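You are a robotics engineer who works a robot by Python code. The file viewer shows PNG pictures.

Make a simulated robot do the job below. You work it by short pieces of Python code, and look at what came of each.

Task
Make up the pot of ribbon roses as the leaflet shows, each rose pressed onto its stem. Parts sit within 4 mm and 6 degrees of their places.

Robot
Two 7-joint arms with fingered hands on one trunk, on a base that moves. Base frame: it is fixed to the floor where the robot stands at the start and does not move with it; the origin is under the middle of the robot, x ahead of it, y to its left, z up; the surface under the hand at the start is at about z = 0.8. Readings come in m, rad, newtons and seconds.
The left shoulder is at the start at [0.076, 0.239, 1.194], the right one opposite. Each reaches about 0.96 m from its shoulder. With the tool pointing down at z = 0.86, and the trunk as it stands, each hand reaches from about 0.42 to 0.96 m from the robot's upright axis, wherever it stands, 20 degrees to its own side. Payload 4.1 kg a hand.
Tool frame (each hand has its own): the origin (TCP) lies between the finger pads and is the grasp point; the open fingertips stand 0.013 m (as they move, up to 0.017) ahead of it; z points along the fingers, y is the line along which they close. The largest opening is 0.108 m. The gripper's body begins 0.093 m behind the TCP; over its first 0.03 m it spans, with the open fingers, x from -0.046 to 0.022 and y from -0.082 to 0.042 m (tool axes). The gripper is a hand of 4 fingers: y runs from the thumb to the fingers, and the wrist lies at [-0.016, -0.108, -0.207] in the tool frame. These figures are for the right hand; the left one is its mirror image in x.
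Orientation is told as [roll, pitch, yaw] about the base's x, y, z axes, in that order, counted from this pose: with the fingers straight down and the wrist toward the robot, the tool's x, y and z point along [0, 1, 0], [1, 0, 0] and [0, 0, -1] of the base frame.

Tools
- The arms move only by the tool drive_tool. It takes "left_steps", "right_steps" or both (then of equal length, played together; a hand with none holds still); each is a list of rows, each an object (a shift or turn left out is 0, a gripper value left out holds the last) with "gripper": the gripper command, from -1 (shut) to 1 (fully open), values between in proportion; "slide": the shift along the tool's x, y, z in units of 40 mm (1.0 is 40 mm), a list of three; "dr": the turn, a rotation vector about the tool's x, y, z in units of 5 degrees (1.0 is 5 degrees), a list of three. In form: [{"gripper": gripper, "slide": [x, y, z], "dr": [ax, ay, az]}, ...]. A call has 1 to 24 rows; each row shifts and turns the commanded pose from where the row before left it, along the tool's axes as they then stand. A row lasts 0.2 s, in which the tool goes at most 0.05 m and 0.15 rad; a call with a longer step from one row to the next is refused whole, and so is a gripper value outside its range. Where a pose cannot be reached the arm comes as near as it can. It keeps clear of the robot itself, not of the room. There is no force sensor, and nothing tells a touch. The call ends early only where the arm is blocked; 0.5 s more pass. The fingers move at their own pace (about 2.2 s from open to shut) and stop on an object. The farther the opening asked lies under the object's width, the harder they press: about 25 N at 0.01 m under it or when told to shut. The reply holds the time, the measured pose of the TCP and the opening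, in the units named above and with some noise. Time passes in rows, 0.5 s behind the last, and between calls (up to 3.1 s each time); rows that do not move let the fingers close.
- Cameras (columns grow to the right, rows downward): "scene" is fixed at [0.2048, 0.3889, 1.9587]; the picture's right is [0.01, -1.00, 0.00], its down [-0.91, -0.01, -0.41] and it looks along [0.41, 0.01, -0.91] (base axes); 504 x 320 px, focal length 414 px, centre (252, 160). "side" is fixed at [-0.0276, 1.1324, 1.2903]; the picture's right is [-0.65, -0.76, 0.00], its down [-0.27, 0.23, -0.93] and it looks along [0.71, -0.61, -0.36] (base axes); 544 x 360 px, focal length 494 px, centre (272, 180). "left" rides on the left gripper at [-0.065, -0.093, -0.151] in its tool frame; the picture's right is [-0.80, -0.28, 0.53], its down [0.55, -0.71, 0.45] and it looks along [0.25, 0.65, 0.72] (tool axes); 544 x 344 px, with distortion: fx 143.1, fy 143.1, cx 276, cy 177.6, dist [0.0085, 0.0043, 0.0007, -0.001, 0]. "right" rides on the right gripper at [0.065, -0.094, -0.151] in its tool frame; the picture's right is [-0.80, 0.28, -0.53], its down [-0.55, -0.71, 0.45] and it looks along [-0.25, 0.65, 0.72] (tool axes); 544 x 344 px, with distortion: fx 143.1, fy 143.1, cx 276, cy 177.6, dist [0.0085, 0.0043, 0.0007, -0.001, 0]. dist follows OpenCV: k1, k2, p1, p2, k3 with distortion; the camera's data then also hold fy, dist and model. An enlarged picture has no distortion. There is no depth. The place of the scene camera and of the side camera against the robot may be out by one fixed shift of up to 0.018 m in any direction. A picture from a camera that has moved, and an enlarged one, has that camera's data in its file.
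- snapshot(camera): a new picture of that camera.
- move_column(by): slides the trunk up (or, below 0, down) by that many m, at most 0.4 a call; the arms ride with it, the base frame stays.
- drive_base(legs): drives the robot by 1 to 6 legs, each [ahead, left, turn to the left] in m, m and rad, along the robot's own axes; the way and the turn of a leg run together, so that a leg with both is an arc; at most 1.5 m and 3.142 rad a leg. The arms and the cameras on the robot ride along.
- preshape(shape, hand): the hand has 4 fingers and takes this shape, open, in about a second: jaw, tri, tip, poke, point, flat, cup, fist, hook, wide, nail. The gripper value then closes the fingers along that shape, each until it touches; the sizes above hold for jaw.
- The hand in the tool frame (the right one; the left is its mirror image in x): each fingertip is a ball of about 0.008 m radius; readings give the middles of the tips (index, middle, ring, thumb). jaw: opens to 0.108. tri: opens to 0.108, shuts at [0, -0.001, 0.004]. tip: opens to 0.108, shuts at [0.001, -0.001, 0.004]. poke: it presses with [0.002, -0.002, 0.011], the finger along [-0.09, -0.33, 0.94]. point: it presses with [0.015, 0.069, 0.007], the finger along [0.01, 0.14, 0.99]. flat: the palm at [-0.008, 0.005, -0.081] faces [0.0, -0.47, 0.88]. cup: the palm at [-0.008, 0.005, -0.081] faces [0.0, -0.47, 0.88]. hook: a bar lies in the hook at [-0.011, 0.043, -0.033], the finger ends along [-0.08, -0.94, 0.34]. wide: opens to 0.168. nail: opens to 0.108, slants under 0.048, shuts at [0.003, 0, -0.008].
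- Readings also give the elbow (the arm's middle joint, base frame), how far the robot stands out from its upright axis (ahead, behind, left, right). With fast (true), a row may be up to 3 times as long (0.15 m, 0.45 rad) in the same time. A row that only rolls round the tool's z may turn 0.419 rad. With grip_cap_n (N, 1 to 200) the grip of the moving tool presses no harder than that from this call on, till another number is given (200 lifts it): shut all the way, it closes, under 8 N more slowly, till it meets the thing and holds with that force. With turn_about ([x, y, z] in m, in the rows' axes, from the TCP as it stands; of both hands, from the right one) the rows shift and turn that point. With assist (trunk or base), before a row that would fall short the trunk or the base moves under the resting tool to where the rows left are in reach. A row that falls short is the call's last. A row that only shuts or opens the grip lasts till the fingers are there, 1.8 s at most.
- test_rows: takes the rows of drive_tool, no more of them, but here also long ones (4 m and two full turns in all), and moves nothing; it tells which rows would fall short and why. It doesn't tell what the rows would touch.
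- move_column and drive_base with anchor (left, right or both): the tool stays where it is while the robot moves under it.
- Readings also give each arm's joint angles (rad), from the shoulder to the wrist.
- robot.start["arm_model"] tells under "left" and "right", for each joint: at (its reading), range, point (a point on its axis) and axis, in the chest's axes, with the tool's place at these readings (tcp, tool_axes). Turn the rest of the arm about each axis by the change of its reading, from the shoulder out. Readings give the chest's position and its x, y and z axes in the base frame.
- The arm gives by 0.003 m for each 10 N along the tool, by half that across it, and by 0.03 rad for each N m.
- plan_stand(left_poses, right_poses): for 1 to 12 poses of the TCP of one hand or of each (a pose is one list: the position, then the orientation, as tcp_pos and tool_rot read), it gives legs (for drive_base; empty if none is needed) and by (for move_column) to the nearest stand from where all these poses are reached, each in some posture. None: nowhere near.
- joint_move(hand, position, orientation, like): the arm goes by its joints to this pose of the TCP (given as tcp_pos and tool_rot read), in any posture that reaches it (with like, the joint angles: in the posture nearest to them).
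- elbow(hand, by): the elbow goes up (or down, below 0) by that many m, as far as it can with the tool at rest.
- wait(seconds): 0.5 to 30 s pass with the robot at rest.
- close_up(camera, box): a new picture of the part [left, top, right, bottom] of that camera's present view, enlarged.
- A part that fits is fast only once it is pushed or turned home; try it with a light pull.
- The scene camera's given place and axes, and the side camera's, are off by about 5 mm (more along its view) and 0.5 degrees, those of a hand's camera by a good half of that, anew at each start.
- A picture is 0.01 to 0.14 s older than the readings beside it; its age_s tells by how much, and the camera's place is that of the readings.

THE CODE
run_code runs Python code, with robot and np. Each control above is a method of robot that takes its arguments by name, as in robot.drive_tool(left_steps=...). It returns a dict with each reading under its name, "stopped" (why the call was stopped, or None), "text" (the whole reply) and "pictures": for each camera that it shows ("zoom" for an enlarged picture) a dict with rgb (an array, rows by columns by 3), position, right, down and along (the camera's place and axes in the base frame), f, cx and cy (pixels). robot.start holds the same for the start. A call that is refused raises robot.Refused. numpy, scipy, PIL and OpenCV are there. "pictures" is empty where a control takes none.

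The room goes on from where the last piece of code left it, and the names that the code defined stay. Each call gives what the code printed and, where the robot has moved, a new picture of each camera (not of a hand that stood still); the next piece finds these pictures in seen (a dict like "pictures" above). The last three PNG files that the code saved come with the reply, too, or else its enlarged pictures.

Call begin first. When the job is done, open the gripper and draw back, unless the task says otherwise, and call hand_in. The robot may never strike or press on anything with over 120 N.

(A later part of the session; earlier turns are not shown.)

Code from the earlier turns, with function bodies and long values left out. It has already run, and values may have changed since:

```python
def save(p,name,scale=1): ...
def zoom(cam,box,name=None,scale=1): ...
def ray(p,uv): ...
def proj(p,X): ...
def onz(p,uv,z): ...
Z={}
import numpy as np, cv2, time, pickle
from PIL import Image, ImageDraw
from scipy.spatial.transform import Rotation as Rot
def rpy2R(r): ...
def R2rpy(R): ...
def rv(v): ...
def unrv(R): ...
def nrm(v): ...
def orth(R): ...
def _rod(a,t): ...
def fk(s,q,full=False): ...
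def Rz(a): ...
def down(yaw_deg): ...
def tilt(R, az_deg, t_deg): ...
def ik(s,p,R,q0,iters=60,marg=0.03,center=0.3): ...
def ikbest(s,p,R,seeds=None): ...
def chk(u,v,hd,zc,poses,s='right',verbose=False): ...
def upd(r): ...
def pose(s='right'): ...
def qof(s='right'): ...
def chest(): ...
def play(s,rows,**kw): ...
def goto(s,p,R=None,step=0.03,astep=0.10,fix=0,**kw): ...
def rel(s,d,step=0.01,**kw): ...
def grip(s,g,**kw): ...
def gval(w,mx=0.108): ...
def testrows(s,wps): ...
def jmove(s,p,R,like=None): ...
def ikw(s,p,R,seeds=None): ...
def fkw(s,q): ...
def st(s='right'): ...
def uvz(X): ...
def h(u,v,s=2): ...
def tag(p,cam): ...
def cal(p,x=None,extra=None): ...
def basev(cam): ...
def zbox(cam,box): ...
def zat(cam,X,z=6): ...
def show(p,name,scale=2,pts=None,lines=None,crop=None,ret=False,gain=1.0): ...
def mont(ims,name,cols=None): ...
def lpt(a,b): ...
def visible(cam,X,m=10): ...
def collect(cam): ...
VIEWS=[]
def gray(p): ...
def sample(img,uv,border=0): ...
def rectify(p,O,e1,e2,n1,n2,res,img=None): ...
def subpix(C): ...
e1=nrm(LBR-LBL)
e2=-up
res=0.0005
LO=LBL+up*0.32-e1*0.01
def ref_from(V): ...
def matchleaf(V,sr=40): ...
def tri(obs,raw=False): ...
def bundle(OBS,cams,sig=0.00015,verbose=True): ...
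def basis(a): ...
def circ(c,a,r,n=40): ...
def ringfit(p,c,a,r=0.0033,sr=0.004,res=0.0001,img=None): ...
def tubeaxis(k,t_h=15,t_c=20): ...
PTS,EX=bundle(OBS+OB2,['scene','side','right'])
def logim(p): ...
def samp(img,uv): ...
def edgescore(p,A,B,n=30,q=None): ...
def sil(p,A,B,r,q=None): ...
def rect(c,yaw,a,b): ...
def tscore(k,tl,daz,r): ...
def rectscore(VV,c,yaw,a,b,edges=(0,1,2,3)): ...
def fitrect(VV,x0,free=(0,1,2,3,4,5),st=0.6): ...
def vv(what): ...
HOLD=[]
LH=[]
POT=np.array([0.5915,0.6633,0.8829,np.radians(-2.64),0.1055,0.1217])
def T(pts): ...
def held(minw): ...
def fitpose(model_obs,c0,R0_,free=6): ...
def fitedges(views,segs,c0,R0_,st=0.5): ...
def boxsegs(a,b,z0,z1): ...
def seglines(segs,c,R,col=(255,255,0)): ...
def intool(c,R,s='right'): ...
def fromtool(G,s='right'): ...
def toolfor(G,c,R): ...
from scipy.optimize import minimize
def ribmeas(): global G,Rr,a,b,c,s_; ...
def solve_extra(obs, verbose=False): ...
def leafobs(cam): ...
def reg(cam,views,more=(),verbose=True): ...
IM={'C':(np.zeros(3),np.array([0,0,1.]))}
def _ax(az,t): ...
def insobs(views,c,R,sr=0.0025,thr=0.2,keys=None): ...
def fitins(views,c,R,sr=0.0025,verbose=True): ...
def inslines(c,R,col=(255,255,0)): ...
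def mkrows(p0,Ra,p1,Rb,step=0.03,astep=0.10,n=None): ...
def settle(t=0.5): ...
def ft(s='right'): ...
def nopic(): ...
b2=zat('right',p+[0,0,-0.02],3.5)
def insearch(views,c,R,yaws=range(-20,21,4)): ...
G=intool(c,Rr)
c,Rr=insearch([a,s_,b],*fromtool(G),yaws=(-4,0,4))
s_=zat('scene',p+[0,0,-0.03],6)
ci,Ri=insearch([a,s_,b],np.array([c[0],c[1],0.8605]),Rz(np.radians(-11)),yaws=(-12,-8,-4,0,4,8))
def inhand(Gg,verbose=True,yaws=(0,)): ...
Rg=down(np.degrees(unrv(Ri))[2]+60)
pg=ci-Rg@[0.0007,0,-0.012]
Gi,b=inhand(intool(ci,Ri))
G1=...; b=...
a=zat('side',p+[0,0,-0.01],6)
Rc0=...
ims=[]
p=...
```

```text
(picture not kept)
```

```python
Rs_=[v['tool'][1].T@orth(np.array([v['right'],v['down'],v['along']]).T) for v in [V[0] for V in VIEWS]+[b,b2]]
CT={'right':(np.array([0.065,-0.0936,-0.1506]),Rot.from_matrix(np.array(Rs_)).mean().as_matrix())}
print(CT)
lib=r'''
def tag(p,cam):
    p=dict(p); p['cam']=cam
    for k in ('position','right','down','along'): p[k]=np.array(p[k],float)
    if cam in ('left','right'):
        if cam in CT:
            Rt=orth(np.array([p['right'],p['down'],p['along']]).T)@CT[cam][1].T; p['tool']=(p['position']-Rt@CT[cam][0],Rt)
        else: p['tool']=pose(cam)
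    return p
def vtool(v):
    p,R=v['tool']; x=v.get('extra')
    return (p,R) if x is None else (p+x[:3],rv(x[3:])@R)
def vin(v,c,R=None):
    p,Rt=vtool(v); return (Rt.T@(c-p),Rt.T@R) if R is not None else Rt.T@(c-p)
def vfrom(v,G):
    p,Rt=vtool(v); return p+Rt@G[0],Rt@G[1]
def delta(c,R,c1,R1,step=0.004,astep=0.03,s='right',**kw):
    # move so that a held frame (c,R) goes to (c1,R1)
    p,Rt=pose(s); D=R1@R.T
    return play(s,mkrows(p,Rt,np.array(c1)+D@(p-c),D@Rt,step,astep),**kw)
'''
open('lib12.py','w').write(lib); exec(lib)
def insmeas(yaws=(0,)):
    global a,b,c,Rr,G
    settle(); p,R=pose(); a=zat('side',p+[0,0,-0.02],5); b=zat('right',p+R@[0,0,0.02],3.5); reg('right',[b],verbose=False)
    c,Rr=insearch([a,b],*vfrom(b,G),yaws=yaws); G=vin(b,c,Rr)
    bot=c-0.0586*Rr[:,2]; print('bottom-pot mm',((bot-POT[:3])*1000).round(2),'deg',np.degrees(unrv(Rr@Rz(-POT[3]))).round(2),'in hand',(G[0]*1000).round(1))
G=G1; insmeas()
delta(c,Rr,[c[0],c[1],0.96],Rz(POT[3]),step=0.012); c,Rr=fromtool(G)
delta(c,Rr,[POT[0],POT[1],0.96],Rz(POT[3]),step=0.015); insmeas()
delta(c,Rr,[POT[0],POT[1],0.946],Rz(POT[3])); insmeas()
def insshow():
    L=inslines(c,Rr)+seglines(boxsegs(0.094,0.110,-0.0544,-0.0586),c,Rr)+[(rect(POT[:3],POT[3],0.097,0.113),(255,0,0))]
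    show(a,'a.png',1.6,lines=L); show(b,'b.png',1.6,lines=L)
insshow()
```

```text
{'right': (array([ 0.065 , -0.0936, -0.1506]), array([[-0.7976, -0.5494, -0.249 ],
       [ 0.2834, -0.7057,  0.6494],
       [-0.5324,  0.4474,  0.7186]]))}
ins fit [('side', 6, 6), ('right', 7, 7)]
bottom-pot mm [  -2.12 -194.05  -74.5 ] deg [-1.14  0.78 -7.87] in hand [  1.6   0.6 -10.9]
ins fit [('side', 6, 6), ('right', 8, 8)]
bottom-pot mm [ 0.31  2.37 17.76] deg [-0.23 -0.2   0.39] in hand [  1.5   0.6 -10.8]
ins fit [('side', 6, 6), ('right', 8, 8)]
bottom-pot mm [-0.38 -0.3   4.03] deg [ 0.05  0.3  -0.06] in hand [  1.5   0.7 -10.6]
at 266 s; pictures: scene, right, side, a.png, b.png
```

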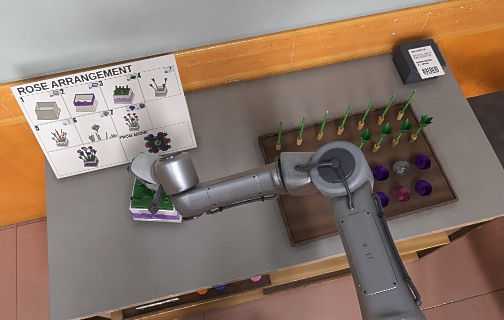

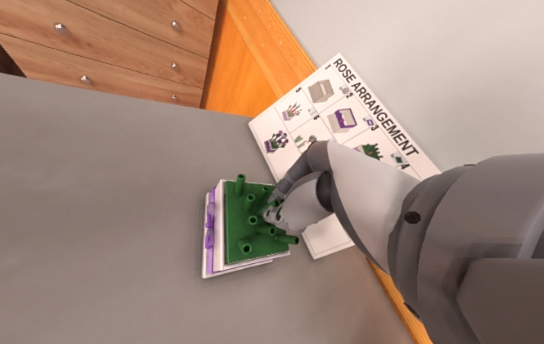

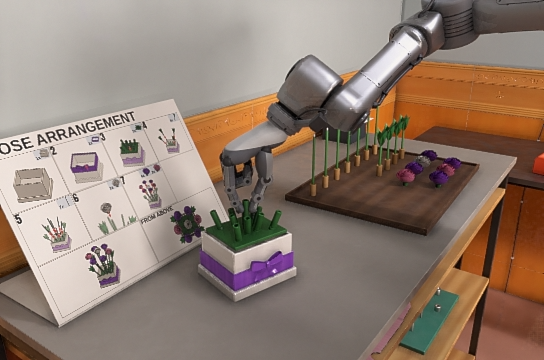

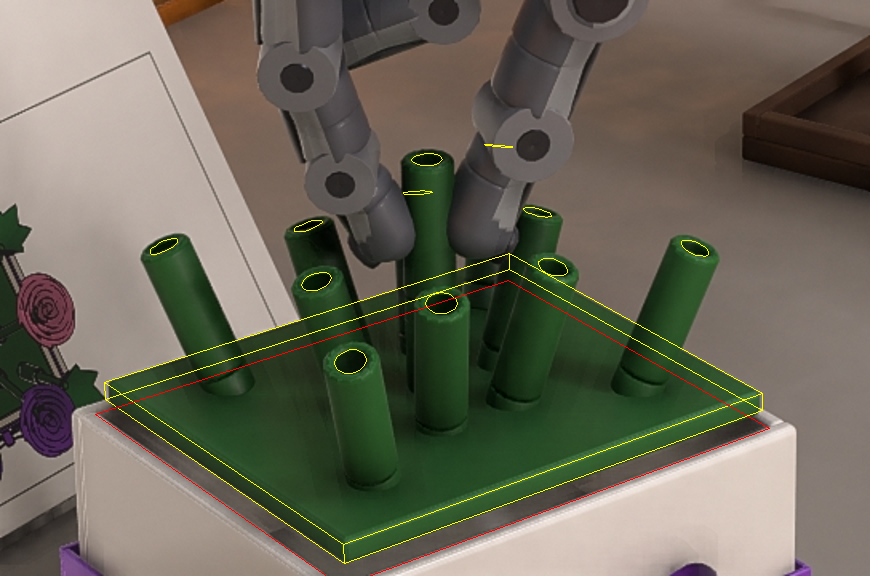

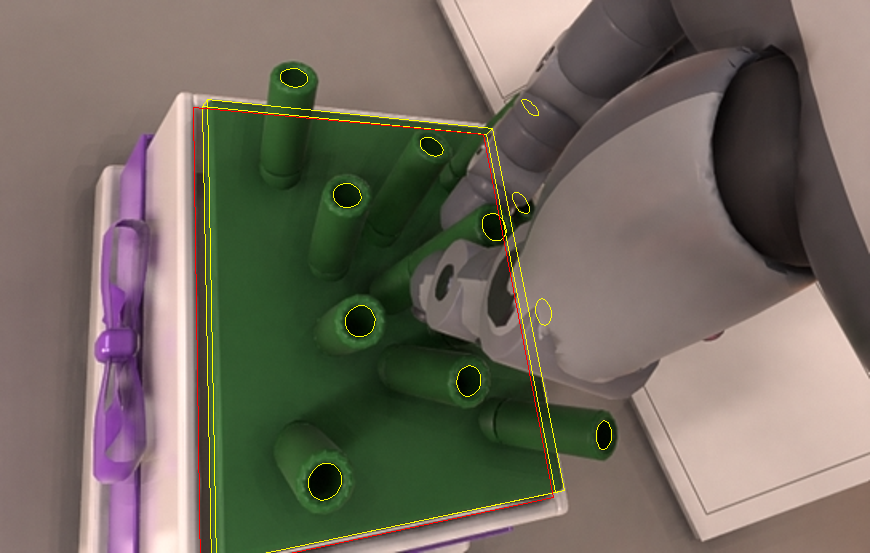

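```python
for zb in (-0.006,-0.025,-0.040,-0.0455):
    delta(c,Rr,[POT[0],POT[1],POT[2]+zb+0.0586],Rz(POT[3]),step=0.003); insmeas()
    if abs(G[0][2]+0.0106)>0.002 or np.linalg.norm(unrv(Rr@Rz(-POT[3])))>0.04: print('changed in hand'); break
insshow()
```

```text
ins fit [('side', 6, 6), ('right', 8, 8)]
bottom-pot mm [ 0.53 -0.4  -4.95] deg [-0.   -0.04 -0.08] in hand [  1.4   0.7 -10.6]
ins fit [('side', 6, 6), ('right', 8, 8)]
bottom-pot mm [ -0.83  -0.8  -25.83] deg [-0.02 -0.09 -0.04] in hand [  1.5   0.7 -10.5]
ins fit [('side', 6, 7), ('right', 7, 7)]
bottom-pot mm [  0.11  -1.12 -39.77] deg [ 0.36  0.23 -0.03] in hand [  1.3   0.6 -10.5]
ins fit [('side', 6, 7), ('right', 7, 7)]
bottom-pot mm [  0.1    0.18 -42.92] deg [-0.01 -0.08  0.24] in hand [  1.3   0.2 -11.1]
at 274 s; pictures: scene, right, side, a.png, b.png
```

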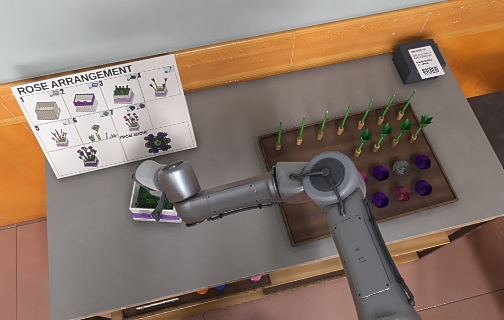

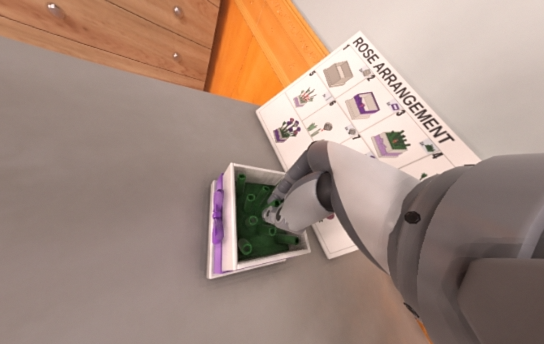

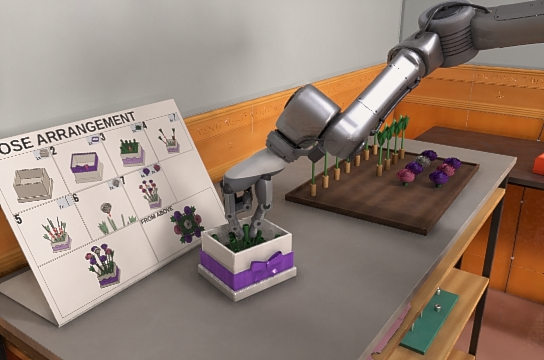

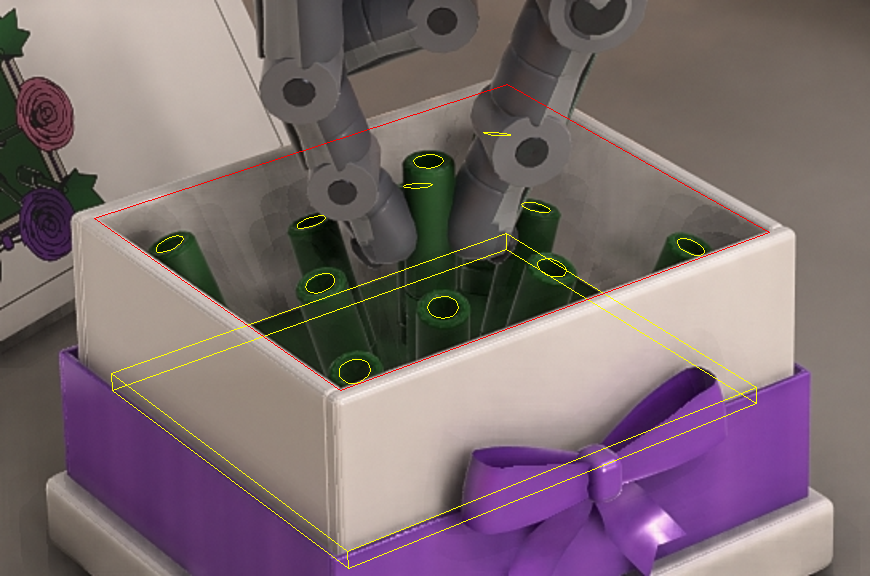

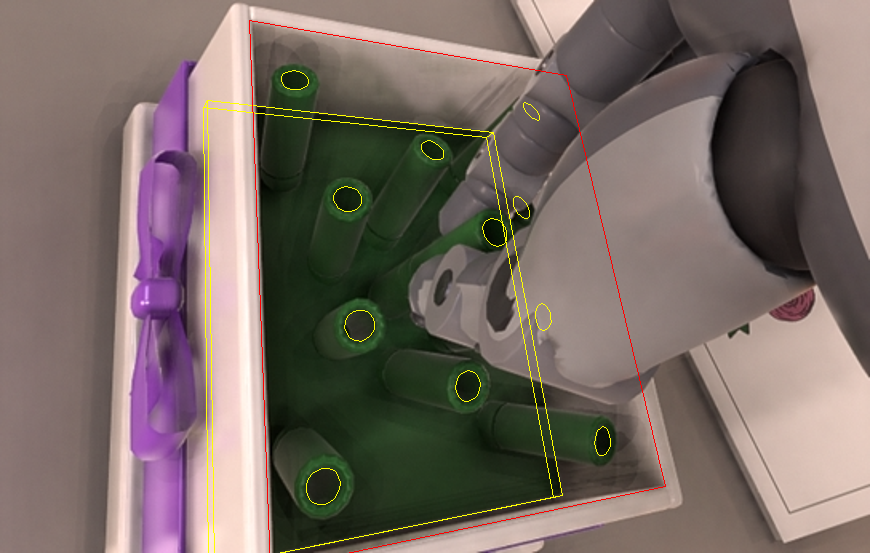

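```python
rel('right',[0,0,0.001]); grip('right',gval(0.019)); rel('right',[0,0,0.05],step=0.006)
goto('right',[0.59,0.66,1.03],down(55)); settle()
a=zat('side',[0.5915,0.6633,0.89],6); b=zat('right',[0.5915,0.6633,0.88],6); reg('right',[b])
CI,RI=fitins([a,b],np.array([POT[0],POT[1],0.8986]),Rz(POT[3])); print(CI,np.degrees(unrv(RI@Rz(-POT[3]))))
def truepose():
    v=zat('right',CI,6); x=solve_extra([(v,CI+RI@IM[k][0],uv) for _,k,uv,s in insobs([v],CI,RI,sr=0.003)]+leafobs('right')); v['extra']=x; return vtool(v)
def tip(): p,R=truepose(); return p+R@[0,0,0.13],p
t0_,p0_=tip(); cum=np.zeros(3)
for ax in range(3):
    for sg in (1,1,1,1,-1,-1,-1,-1):
        d=np.zeros(3); d[ax]=0.0005*sg; cum+=d; rel('right',d); t_,p_=tip(); print((cum*1000).round(1),'tip',((t_-t0_)*1000).round(2),'tcp',((p_-p0_)*1000).round(2))
nopic()
```

```text
reg 32 [ 0.8 -0.5  0.  -0.3  1.6  1.5] med 0.05
ins fit [('side', 6, 6), ('right', 10, 10)]
[0.5911 0.6639 0.8987] [0.0496 0.0713 0.2775]
[0.5 0.  0. ] tip [-0.13  0.01 -0.11] tcp [-0.17 -0.02 -0.11]
[1. 0. 0.] tip [ 0.24 -0.05  0.08] tcp [ 0.27 -0.01  0.08]
[1.5 0.  0. ] tip [ 0.87 -0.13  0.6 ] tcp [ 0.77 -0.19  0.6 ]
[2. 0. 0.] tip [ 1.74 -0.18  0.66] tcp [ 1.74 -0.23  0.66]
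[1.5 0.  0. ] tip [ 1.62 -0.19  0.47] tcp [ 1.51 -0.27  0.47]
[1. 0. 0.] tip [ 1.61 -0.19  0.51] tcp [ 1.52 -0.26  0.51]
[0.5 0.  0. ] tip [ 1.66 -0.16  0.64] tcp [ 1.64 -0.21  0.64]
[0. 0. 0.] tip [0.23 0.48 0.71] tcp [0.22 0.5  0.71]
[0.  0.5 0. ] tip [ 0.01 -0.14  0.42] tcp [-0.09 -0.19  0.42]
[0. 1. 0.] tip [-0.31  0.83  0.44] tcp [-0.29  0.86  0.44]
[0.  1.5 0. ] tip [-0.32  1.74  0.44] tcp [-0.36  1.78  0.44]
[0. 2. 0.] tip [-0.35  1.7   0.29] tcp [-0.41  1.66  0.29]
[0.  1.5 0. ] tip [-0.54  1.96  0.29] tcp [-0.65  1.94  0.29]
[0. 1. 0.] tip [0.26 1.38 0.21] tcp [0.21 1.31 0.2 ]
[0.  0.5 0. ] tip [0.32 0.57 0.19] tcp [0.28 0.51 0.18]
[0. 0. 0.] tip [0.82 0.11 0.22] tcp [0.86 0.05 0.22]
[0.  0.  0.5] tip [0.45 0.16 0.23] tcp [0.42 0.17 0.23]
[0. 0. 1.] tip [-0.61  0.17  0.23] tcp [-0.64  0.17  0.23]
[0.  0.  1.5] tip [-0.21 -0.16  1.38] tcp [-0.17 -0.12  1.38]
[0. 0. 2.] tip [0.21 0.16 2.01] tcp [0.21 0.12 2.01]
[0.  0.  1.5] tip [-0.05  0.02  1.96] tcp [-0.13 -0.05  1.96]
[0. 0. 1.] tip [-0.02 -0.37  1.65] tcp [-0.08 -0.43  1.65]
[0.  0.  0.5] tip [-0.22 -0.12  0.87] tcp [-0.29 -0.13  0.87]
[0. 0. 0.] tip [-0.28 -0.06  0.63] tcp [-0.41 -0.15  0.62]
at 291 s; pictures: scene, right, side, n.png
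```

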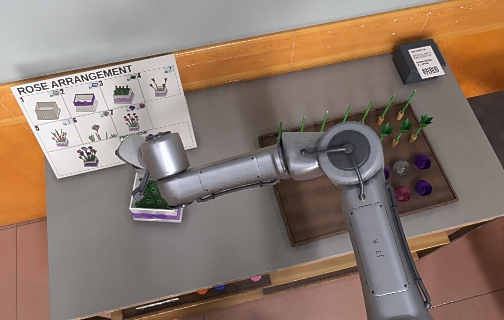

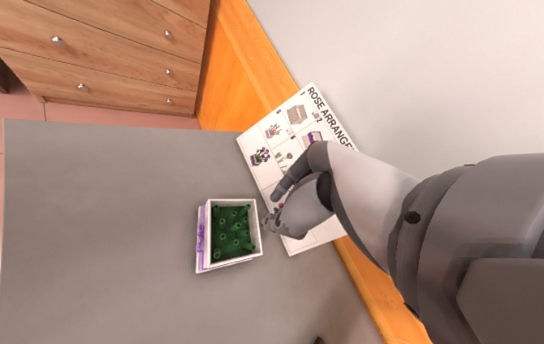

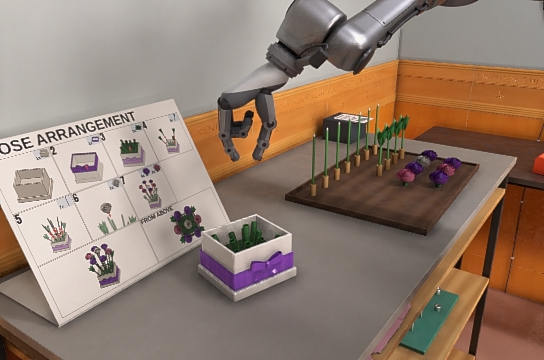

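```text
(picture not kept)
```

```python
def rectrgb(v,O,e1_,e2_,n1,n2,res_):
    return np.stack([np.clip(rectify(v,O,e1_,e2_,n1,n2,res_,img=np.asarray(v['rgb'])[...,k].astype(np.float32))[0],0,255) for k in range(3)],-1).astype(np.uint8)
LP=np.array([PTS[k] for k in PTS if k[0]=='L']); Lc=LP.mean(0); Ln=np.linalg.svd(LP-Lc)[2][2]
def lpix(x,y): X=LO+x*res*e1+y*res*e2; return X-Ln*((X-Lc)@Ln)
goto('right',[0.70,0.58,1.0],tilt(down(-5),190,20)); settle()
v=zat('right',lpix(648,553),6); A1=rectrgb(v,lpix(558,468),e1,e2,900,850,0.0001); Image.fromarray(A1).save('a.png')
v=zat('right',lpix(750,205),6); A2=rectrgb(v,lpix(685,135),e1,e2,650,700,0.0001); Image.fromarray(A2).save('b.png')
goto('right',[0.72,-0.02,1.04],down(10)); settle()
v=zat('right',LH[0]+[0,0,0.08],6); show(v,'c.png',2,gain=1.3)
```

```text
at 301 s; pictures: scene, right, side, a.png, b.png, c.png
```

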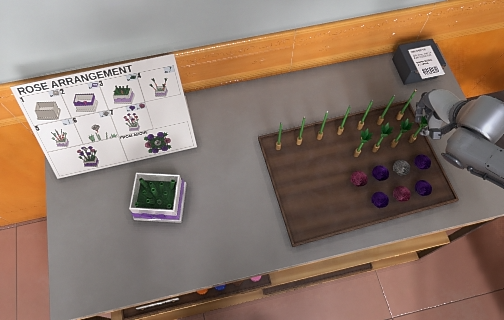

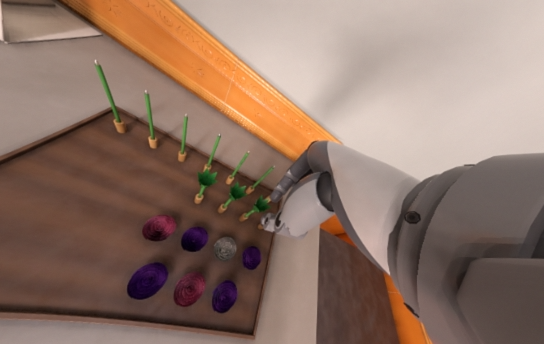

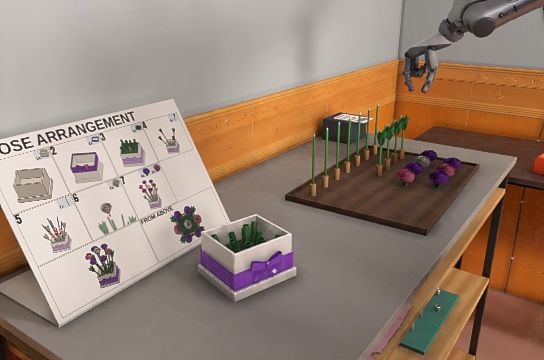

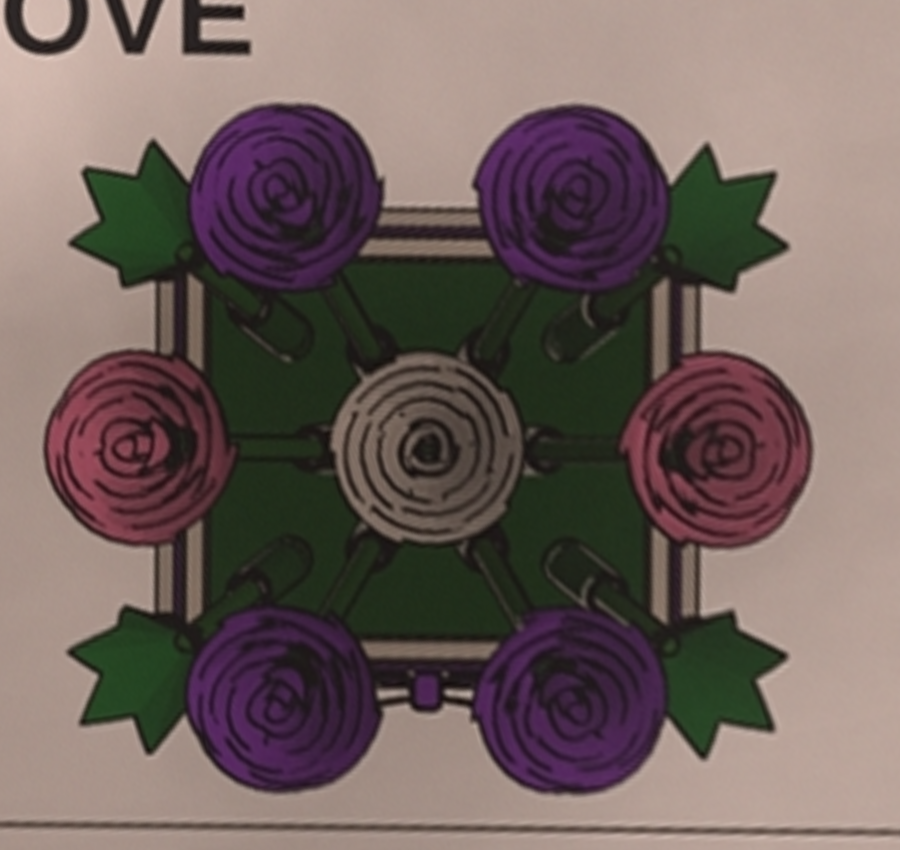

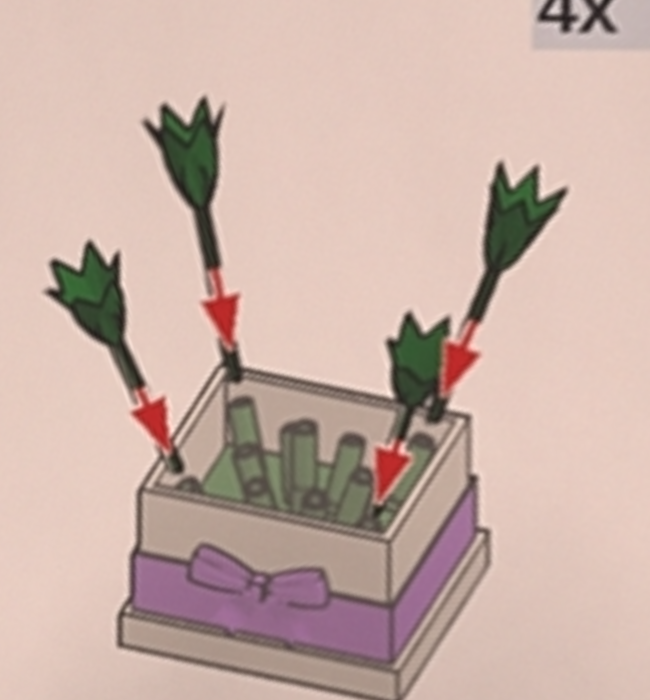

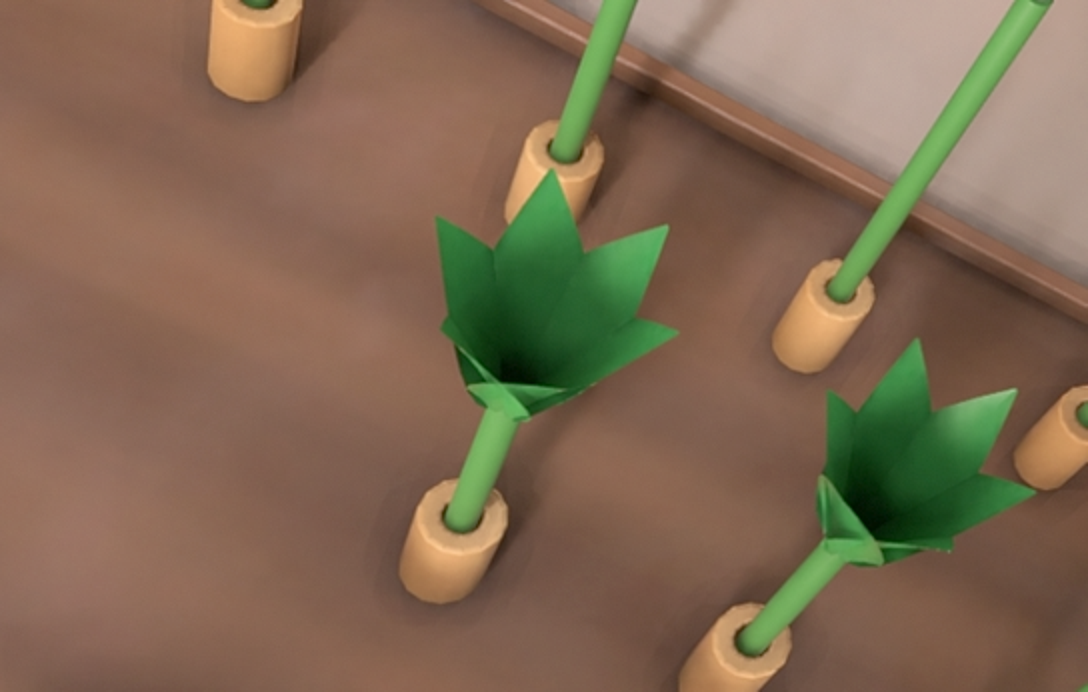

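```python
vS=zat('scene',LH[1]+[0,0,0.06],5); vD=zat('side',LH[1]+[0,0,0.06],6); reg('right',[v])
T_=[onz(cal(v),h(*uv),0.939) for uv in [(437,217),(552,170),(668,225),(678,332),(565,388),(442,325)]]
X,e=tri([(v,h(552,170)),(Z['sc_st'],h(610,355))]); print(X,e)
T_=np.array([onz(cal(v),h(*uv),X[2]) for uv in [(437,217),(552,170),(668,225),(678,332),(565,388),(442,325)]]); cc=T_.mean(0); print(cc,LH[0])
print(np.linalg.norm(T_-cc,axis=1),np.degrees(np.arctan2((T_-cc)[:,1],(T_-cc)[:,0])))
def sprigR(alpha,theta=60):  # tool pose for an upright stem, approach azimuth alpha
    return tilt(down(alpha+90),alpha+180,theta)
def lean(a): return rv(nrm(np.cross([0,0,1.],a))*np.arccos(np.clip(a[2],-1,1))) if a[2]<0.999999 else np.eye(3)
def tube(k): return CI+RI@IM[k][0],RI@IM[k][1]
sd=[[0.95,0.84,-0.95,1.67,0.82,-1.12,0.74],[0.5,0.8,-0.5,1.5,0,0.3,0.5],[0.5,0.8,-0.5,1.5,-1,0.8,1.5]]
for i in range(4):
    for al in (-14,16,46):
        q,e,m=ikw('right',LH[i]+[0,0,0.038],sprigR(al),sd); print('pick',i,al,q.round(2),round(e,4),round(m,2),fkw('right',q)[2][3].round(2))
for k,als in dict(FL=(48.8,-11.2),FR=(6.4,66.4),NL=(6.4,66.4),NR=(48.8,-11.2)).items():
    m_,a_=tube(k)
    for al in als:
        q,e,m=ikw('right',m_+a_*0.05,lean(a_)@sprigR(al),sd); print(k,al,q.round(2),round(e,4),round(m,2),fkw('right',q)[2][3].round(2))
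show(vD,'a.png',2,pts=list(T_))
```

```text
reg: too few 0
[0.7429 0.0928 0.9716] [2.1059 2.1059]
[0.7293 0.0808 0.9716] [0.7453 0.0871 0.8368]
[0.0163 0.0161 0.0166 0.0166 0.0165 0.0161] [ 106.7665   46.2543  -13.8638  -73.9433 -134.9858  164.4764]
pick 0 -14 [ 0.15  0.97 -0.28  1.44 -1.81  0.28  1.53] 0.0 1.05 [ 0.26 -0.13  1.04]
pick 0 16 [ 0.32  1.14 -0.73  1.25 -0.32  0.6   0.07] 0.0 1.21 [ 0.3  -0.14  1.1 ]
pick 0 46 [ 0.76  1.05 -1.4   0.63 -0.03  1.38 -0.26] 0.0 0.6 [ 0.4  -0.07  1.13]
pick 1 -14 [ 0.14  1.01 -0.35  1.33 -1.19  0.22  0.95] 0.0 1.19 [ 0.26 -0.14  1.05]
pick 1 16 [ 0.53  1.28 -1.19  1.18  0.23  0.69 -0.28] 0.0 1.15 [ 0.33 -0.15  1.16]
pick 1 46 [ 0.98  0.95 -2.54  0.44  0.95  1.65 -0.49] 0.0108 0.03 [ 0.43 -0.03  1.14]
pick 2 -14 [ 0.18  1.12 -0.54  1.29 -0.3   0.16  0.19] 0.0 1.22 [ 0.27 -0.15  1.08]
pick 2 16 [ 0.57  1.23 -1.25  0.89  0.22  0.92 -0.23] 0.0 0.86 [ 0.34 -0.13  1.14]
pick 2 46 [ 0.97  1.   -2.54  0.46  0.91  1.74 -0.55] 0.0708 0.03 [ 0.42 -0.05  1.15]
pick 3 -14 [ 0.24  1.17 -0.65  1.15  0.    0.29 -0.04] 0.0 1.12 [ 0.28 -0.16  1.1 ]
pick 3 16 [ 0.71  1.05 -1.66  0.36  0.5   1.29 -0.21] 0.0 0.32 [ 0.38 -0.08  1.11]
pick 3 46 [ 0.95  1.04 -2.54  0.46  0.91  1.85 -0.62] 0.1304 0.03 [ 0.41 -0.07  1.15]
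FL 48.8 [ 1.29  0.21 -1.44  0.63 -0.7   0.75  0.89] 0.0 0.6 [0.46 0.29 1.15]
FL -11.2 [ 1.31 -0.   -1.47  1.04  0.49 -1.09  0.09] 0.0 0.4 [0.42 0.36 1.14]
FR 6.4 [ 0.79  0.48 -1.18  1.6  -0.2  -0.54  0.36] 0.0 0.88 [0.42 0.12 1.02]
FR 66.4 [ 0.98  0.44 -1.34  0.84 -0.06  1.05 -0.06] 0.0 0.81 [0.45 0.16 1.07]
NL 6.4 [ 1.02  0.06 -1.46  1.4  -0.15 -1.15 -0.07] 0.0 0.46 [0.4  0.3  1.05]
NL 66.4 [ 1.28  0.32 -1.46  1.07 -1.08  0.62  0.85] 0.0 0.72 [0.48 0.25 1.16]
NR 48.8 [ 0.59  0.51 -1.05  1.54 -0.7   0.23 -0.03] 0.0 0.92 [0.37 0.07 0.98]
NR -11.2 [ 0.58  0.21 -1.24  1.58 -0.91 -1.07  0.46] 0.0 0.61 [0.33 0.18 0.94]
at 301 s; pictures: a.png
```

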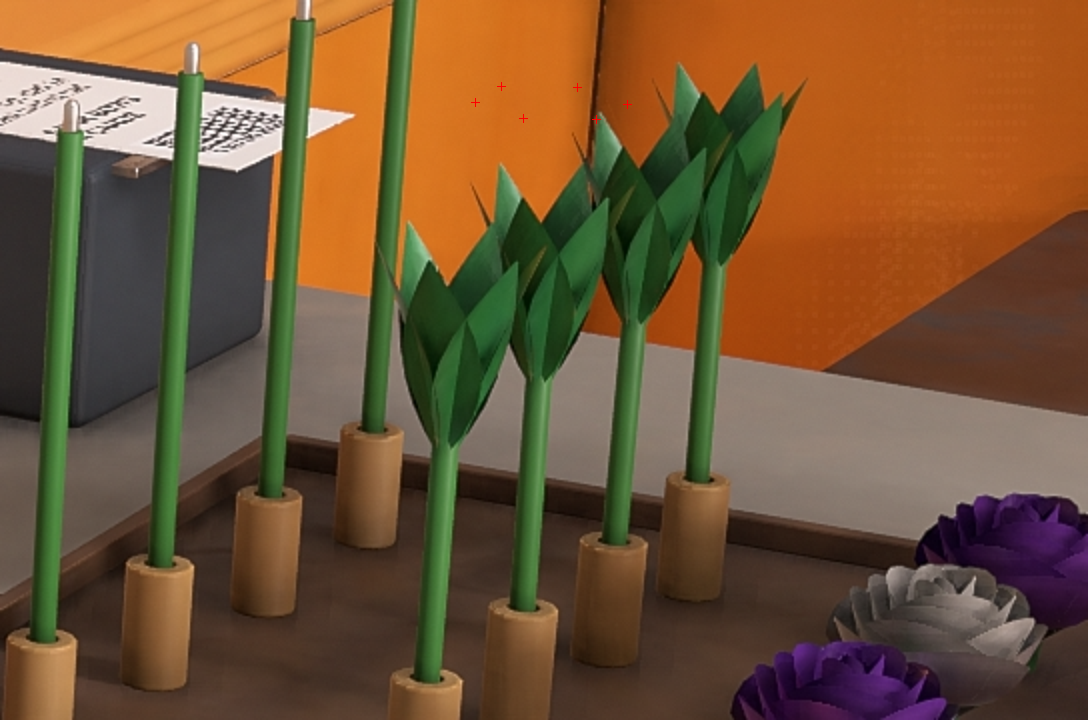

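```python
lib=r'''
RS=0.00275
def strip(v,A,B,w,ds=0.0005,dt=0.0001):
    q=cal(v); A=np.array(A,float); B=np.array(B,float); a=nrm(B-A); n=nrm(np.cross(a,A-q['position']))
    ns=max(4,int(np.linalg.norm(B-A)/ds)+1); ss=np.linspace(0,1,ns); m=int(round(w/dt)); tt=np.arange(-m,m+1)*dt
    X=A+ss[:,None,None]*(B-A)+tt[None,:,None]*n
    uv=proj(q,X.reshape(-1,3)).reshape(ns,-1,2); H,W=v['rgb'].shape[:2]
    ok=((uv[...,0]>1)&(uv[...,0]<W-1)&(uv[...,1]>1)&(uv[...,1]<H-1))
    return samp(logim(v),uv),ok,n,m
def linefit(v,A,B,r=None,sr=0.004,green=1.0,dt=0.0001):
    from scipy.ndimage import gaussian_filter1d, uniform_filter1d, map_coordinates
    r=RS if r is None else r
    I,ok,n,m=strip(v,A,B,sr+r+0.002); ns=len(I); k=r/dt
    if ok[:,m].mean()<0.4: return None
    g=np.sqrt(np.linalg.norm(gaussian_filter1d(I,1.5,axis=1,order=1),axis=2))*ok
    gn=np.clip(I[...,1]-(I[...,0]+I[...,2])/2,0,0.5)*ok
    inn=uniform_filter1d(gn,int(2*k-4),axis=1); jj=np.arange(I.shape[1]); 
    sh=lambda M,d: map_coordinates(M,np.meshgrid(np.arange(ns),jj+d,indexing='ij'),order=1,mode='nearest')
    E=np.minimum(sh(g,-k),sh(g,k))+0.5*(sh(g,-k)+sh(g,k))+green*(inn-0.5*(sh(gn,-k-8)+sh(gn,k+8)))
    ss=np.linspace(0,1,ns); M=int(sr/dt); t=np.arange(-M,M+1)
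    idx=np.rint(m+t[:,None,None]*(1-ss)+t[None,:,None]*ss).astype(int)
    Sc=E[np.arange(ns),idx].mean(-1); i,j=np.unravel_index(Sc.argmax(),Sc.shape)
    f=lambda y:-map_coordinates(E,[np.arange(ns),m+y[0]*(1-ss)+y[1]*ss],order=1,mode='nearest').mean()
    y0=np.array([t[i],t[j]],float); s=minimize(f,y0,method='Nelder-Mead',options=dict(initial_simplex=y0+np.array([[0,0],[1,0],[0,1.]]),xatol=.05,fatol=1e-5))
    A2=np.array(A)+n*s.x[0]*dt; B2=np.array(B)+n*s.x[1]*dt; o=cal(v)['position']; N=nrm(np.cross(A2-o,B2-o))
    return dict(N=N,o=o,A=A2,B=B2,score=-s.fun,off=s.x*dt,cam=v['cam'])
def axisfit(items,P,a,sr=0.004,r=None,minscore=0.45,verbose=True,green=1.0,L=0.08):
    # items: (view,s0,s1) stretches of the axis P+s*a seen in that view
    P=np.array(P,float); a=nrm(a)
    for it,srr in enumerate((sr,0.001)):
        fits=[linefit(v,P+s0*a,P+s1*a,r,srr,green) for v,s0,s1 in items]; use=[(f,i) for f,i in zip(fits,items) if f and f['score']>minscore]
        u,w=basis(a); rows=[];rhs=[]
        for f,(v,s0,s1) in use:
            for s in (s0,s1):
                N=f['N']; rows.append([N@u,N@w,s/L*(N@u),s/L*(N@w)]); rhs.append(N@(f['o']-P-s*a))
        M=np.array(rows+list(np.eye(4)*0.01)); y=np.array(rhs+[0]*4); x=np.linalg.lstsq(M,y,rcond=None)[0]
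        P=P+x[0]*u+x[1]*w; a=nrm(a+(x[2]*u+x[3]*w)/L)
    if verbose: print('axis',[(i[0]['cam'],round(float(f['score']),2)) if f else None for f,i in zip(fits,items)],'res',round(float(np.abs(M@x-y)[:-4].max()*1000),2) if use else None)
    return P,a,len(use)
def stemlines(v,P,a,s0,s1,r=None,col=(255,255,0)): return [([A,B],col) for A,B in sil(v,P+s0*a,P+s1*a,RS if r is None else r)]
UP=np.array([0,0,1.])
'''
open('lib13.py','w').write(lib); exec(lib)
for r_ in (0.0024,0.0025,0.0026,0.0027,0.0028,0.0029,0.003): print(r_,round(linefit(vD,LH[2]+[0,0,0.005],LH[2]+[0,0,0.05],r_,green=0)['score'],3),round(linefit(v,HOLD[3]+[0,0,0.01],HOLD[3]+[0,0,0.05],r_,green=0)['score'],3))
grip('right',gval(0.022))
Rg=sprigR(-14); pg=LH[0]+[0,0,0.040]-Rg@[0.0007,0,0.0035]
wps=[([0.64,0.08,1.04],sprigR(-14,35)),(pg-Rg[:,2]*0.08,Rg),(pg,Rg)]
t=testrows('right',wps); print(t)
if t.startswith('every'):
    goto('right',*wps[0]); goto('right',*wps[1],step=0.02); goto('right',pg-Rg[:,2]*0.035,Rg,step=0.012); settle(); st()
    a=zat('side',pg+[0,0,0.02],6); b=zat('right',pg,3)
    show(a,'a.png',1.6); show(b,'b.png',1.6,lines=stemlines(b,LH[0],UP,0,0.055))
```

```text
0.0024 0.421 0.436
0.0025 0.451 0.453
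0.0026 0.492 0.464
0.0027 0.52 0.472
0.0028 0.54 0.481
0.0029 0.557 0.482
0.003 0.559 0.473
every row is in reach
right fingertips at the last pose, as now bent (base frame): [[0.752, 0.104, 0.878], [0.705, 0.093, 0.913], [0.705, 0.09, 0.933], [0.743, 0.068, 0.879]]
right p [0.7143, 0.0939, 0.8967] rpy [-60.    0.1  76. ] open 0.0226 q [0.374, 1.347, -0.988, 1.663, -0.942, -0.272, 1.094] elbow [0.297, -0.1677, 1.163] t 309.2
at 309 s; pictures: scene, right, side, a.png, b.png
```

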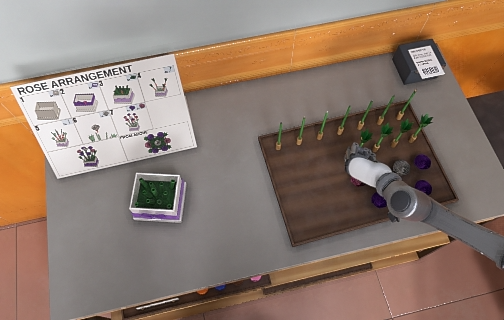

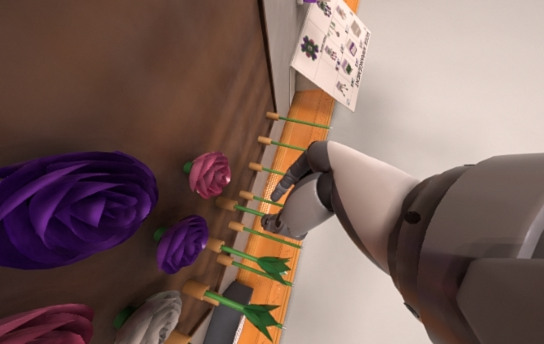

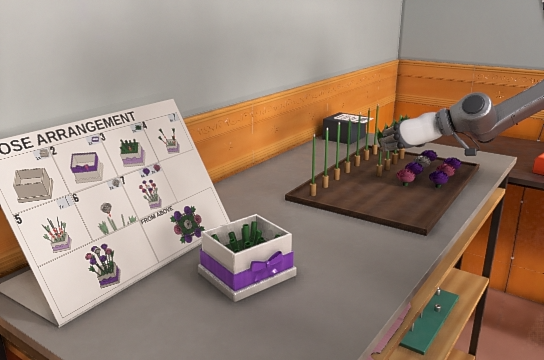

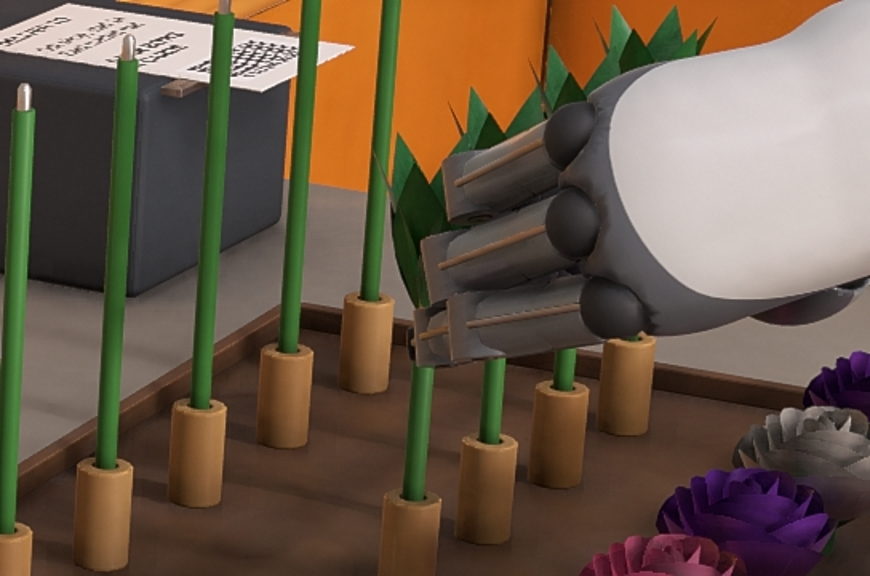

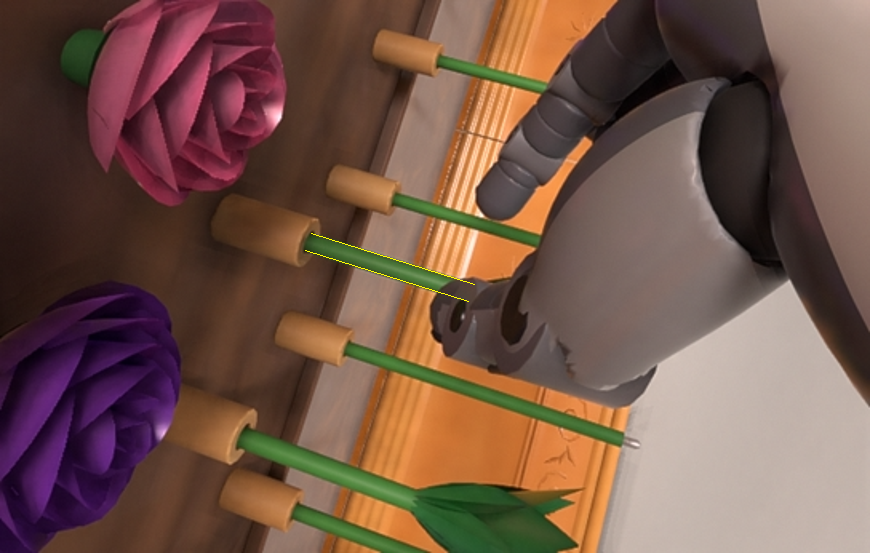

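```python
RS=0.0029
goto('right',pg,Rg,step=0.007); settle()
a=zat('side',pg+[0,0,0.01],6); b=zat('right',pg+[0,0,-0.02],4); s_=zat('scene',pg,6); reg('right',[b])
P,ax,n=axisfit([(a,0.003,0.02),(b,0.003,0.032),(vD,0.006,0.05),(Z['sc_st'],0.006,0.04)],LH[0],UP)
pt,Rt=vtool(b); pc=pt+Rt@[0.0007,0,0.0035]; s=(pc-P)@ax; print('stem-pinch in tool',Rt.T@(P+s*ax-pc)*1000,'s',s,ax)
show(a,'a.png',1.6,lines=stemlines(a,P,ax,0,0.055)); show(b,'b.png',1.6,lines=stemlines(b,P,ax,0,0.055),pts=[pc]); show(s_,'c.png',1.6)
```

```text
reg 23 [ 0.8  0.6 -0.  -0.2 -0.8 -0.2] med 0.057
axis [('side', 0.94), ('right', 1.13), ('side', 0.92), ('scene', 0.65)] res 0.32
stem-pinch in tool [ 0.1863 -1.9626 -0.3098] s 0.03913368610371875 [ 0.0187 -0.0121  0.9998]
at 311 s; pictures: scene, right, side, a.png, b.png, c.png
```

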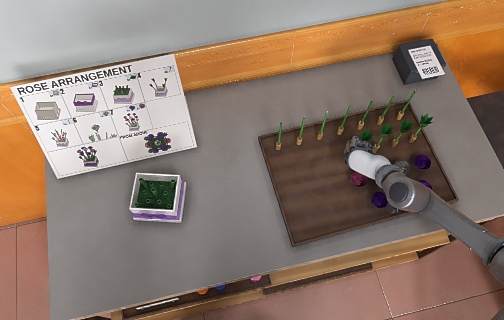

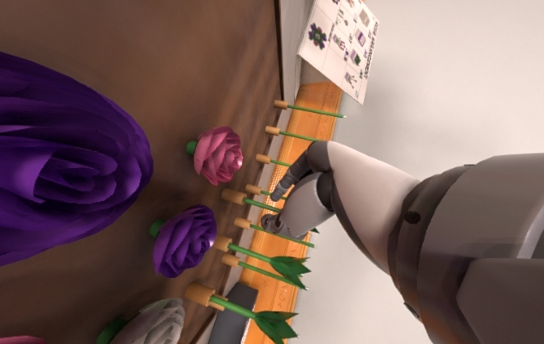

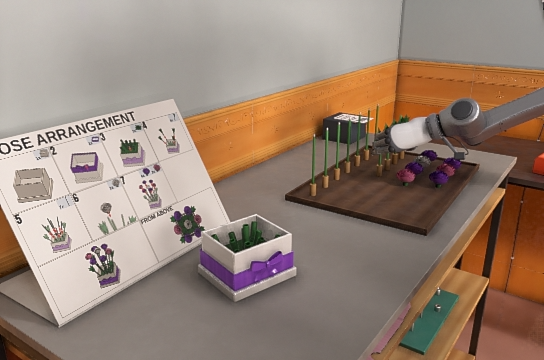

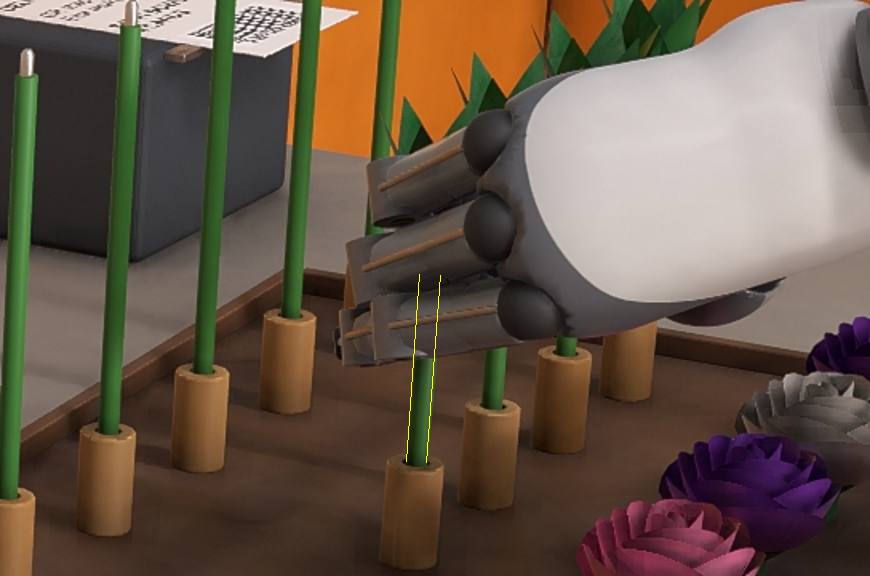

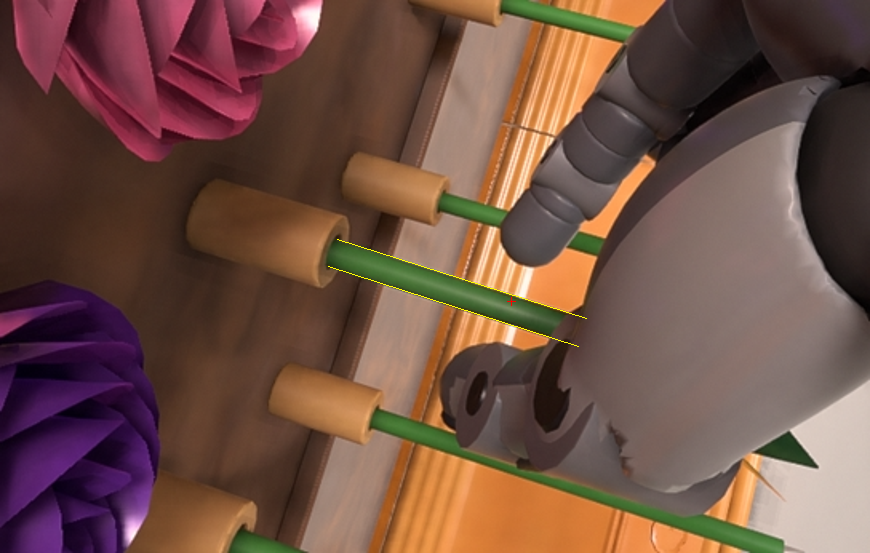

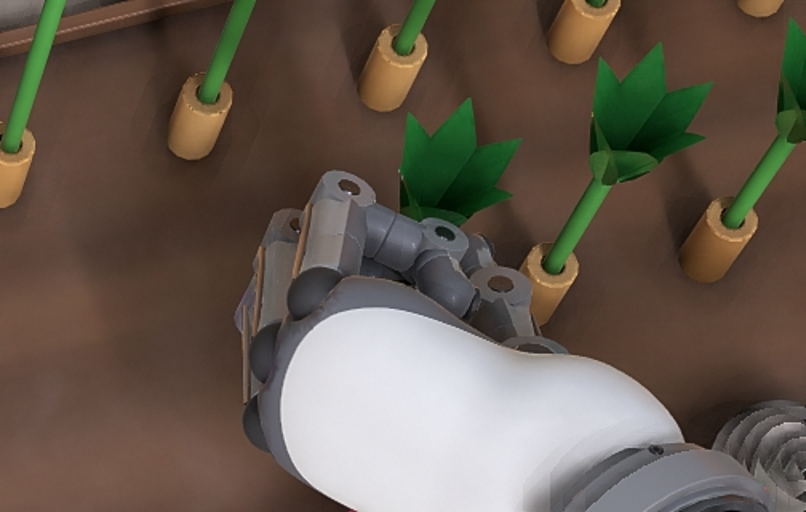

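```python
print('leaf tip shift px',proj(cal(s_),onz(cal(Z['sc_st']),h(610,355),0.939))[0]*1.6)
rel('right',Rt@[0,-0.002,0]); grip('right',-1,grip_cap_n=10); settle(1); ft()
b0=zat('right',pg+[0,0,-0.02],4)
rel('right',[0,0,0.045],step=0.004); settle(); ft()
pt,Rt=pose(); a=zat('side',pt+[0,0,-0.03],6); b=zat('right',pt+[0,0,-0.04],4)
mont([show(b0,None,1,ret=True),show(b,None,1,ret=True)],'a.png'); show(a,'b.png',1.6)
```

```text
leaf tip shift px [465.1198  98.8333]
314.6 0.004 [[0.2, 8.0, 3.7], [-8.7, -2.2, -62.6], [-26.7, -4.6, -70.8], [0.8, -8.9, 2.6]]
318.1 0.0047 [[1.4, 9.2, 3.6], [-8.8, -2.7, -60.8], [-27.4, -5.1, -69.1], [0.8, -8.9, 2.6]]
at 318 s; pictures: scene, right, side, a.png, b.png
```

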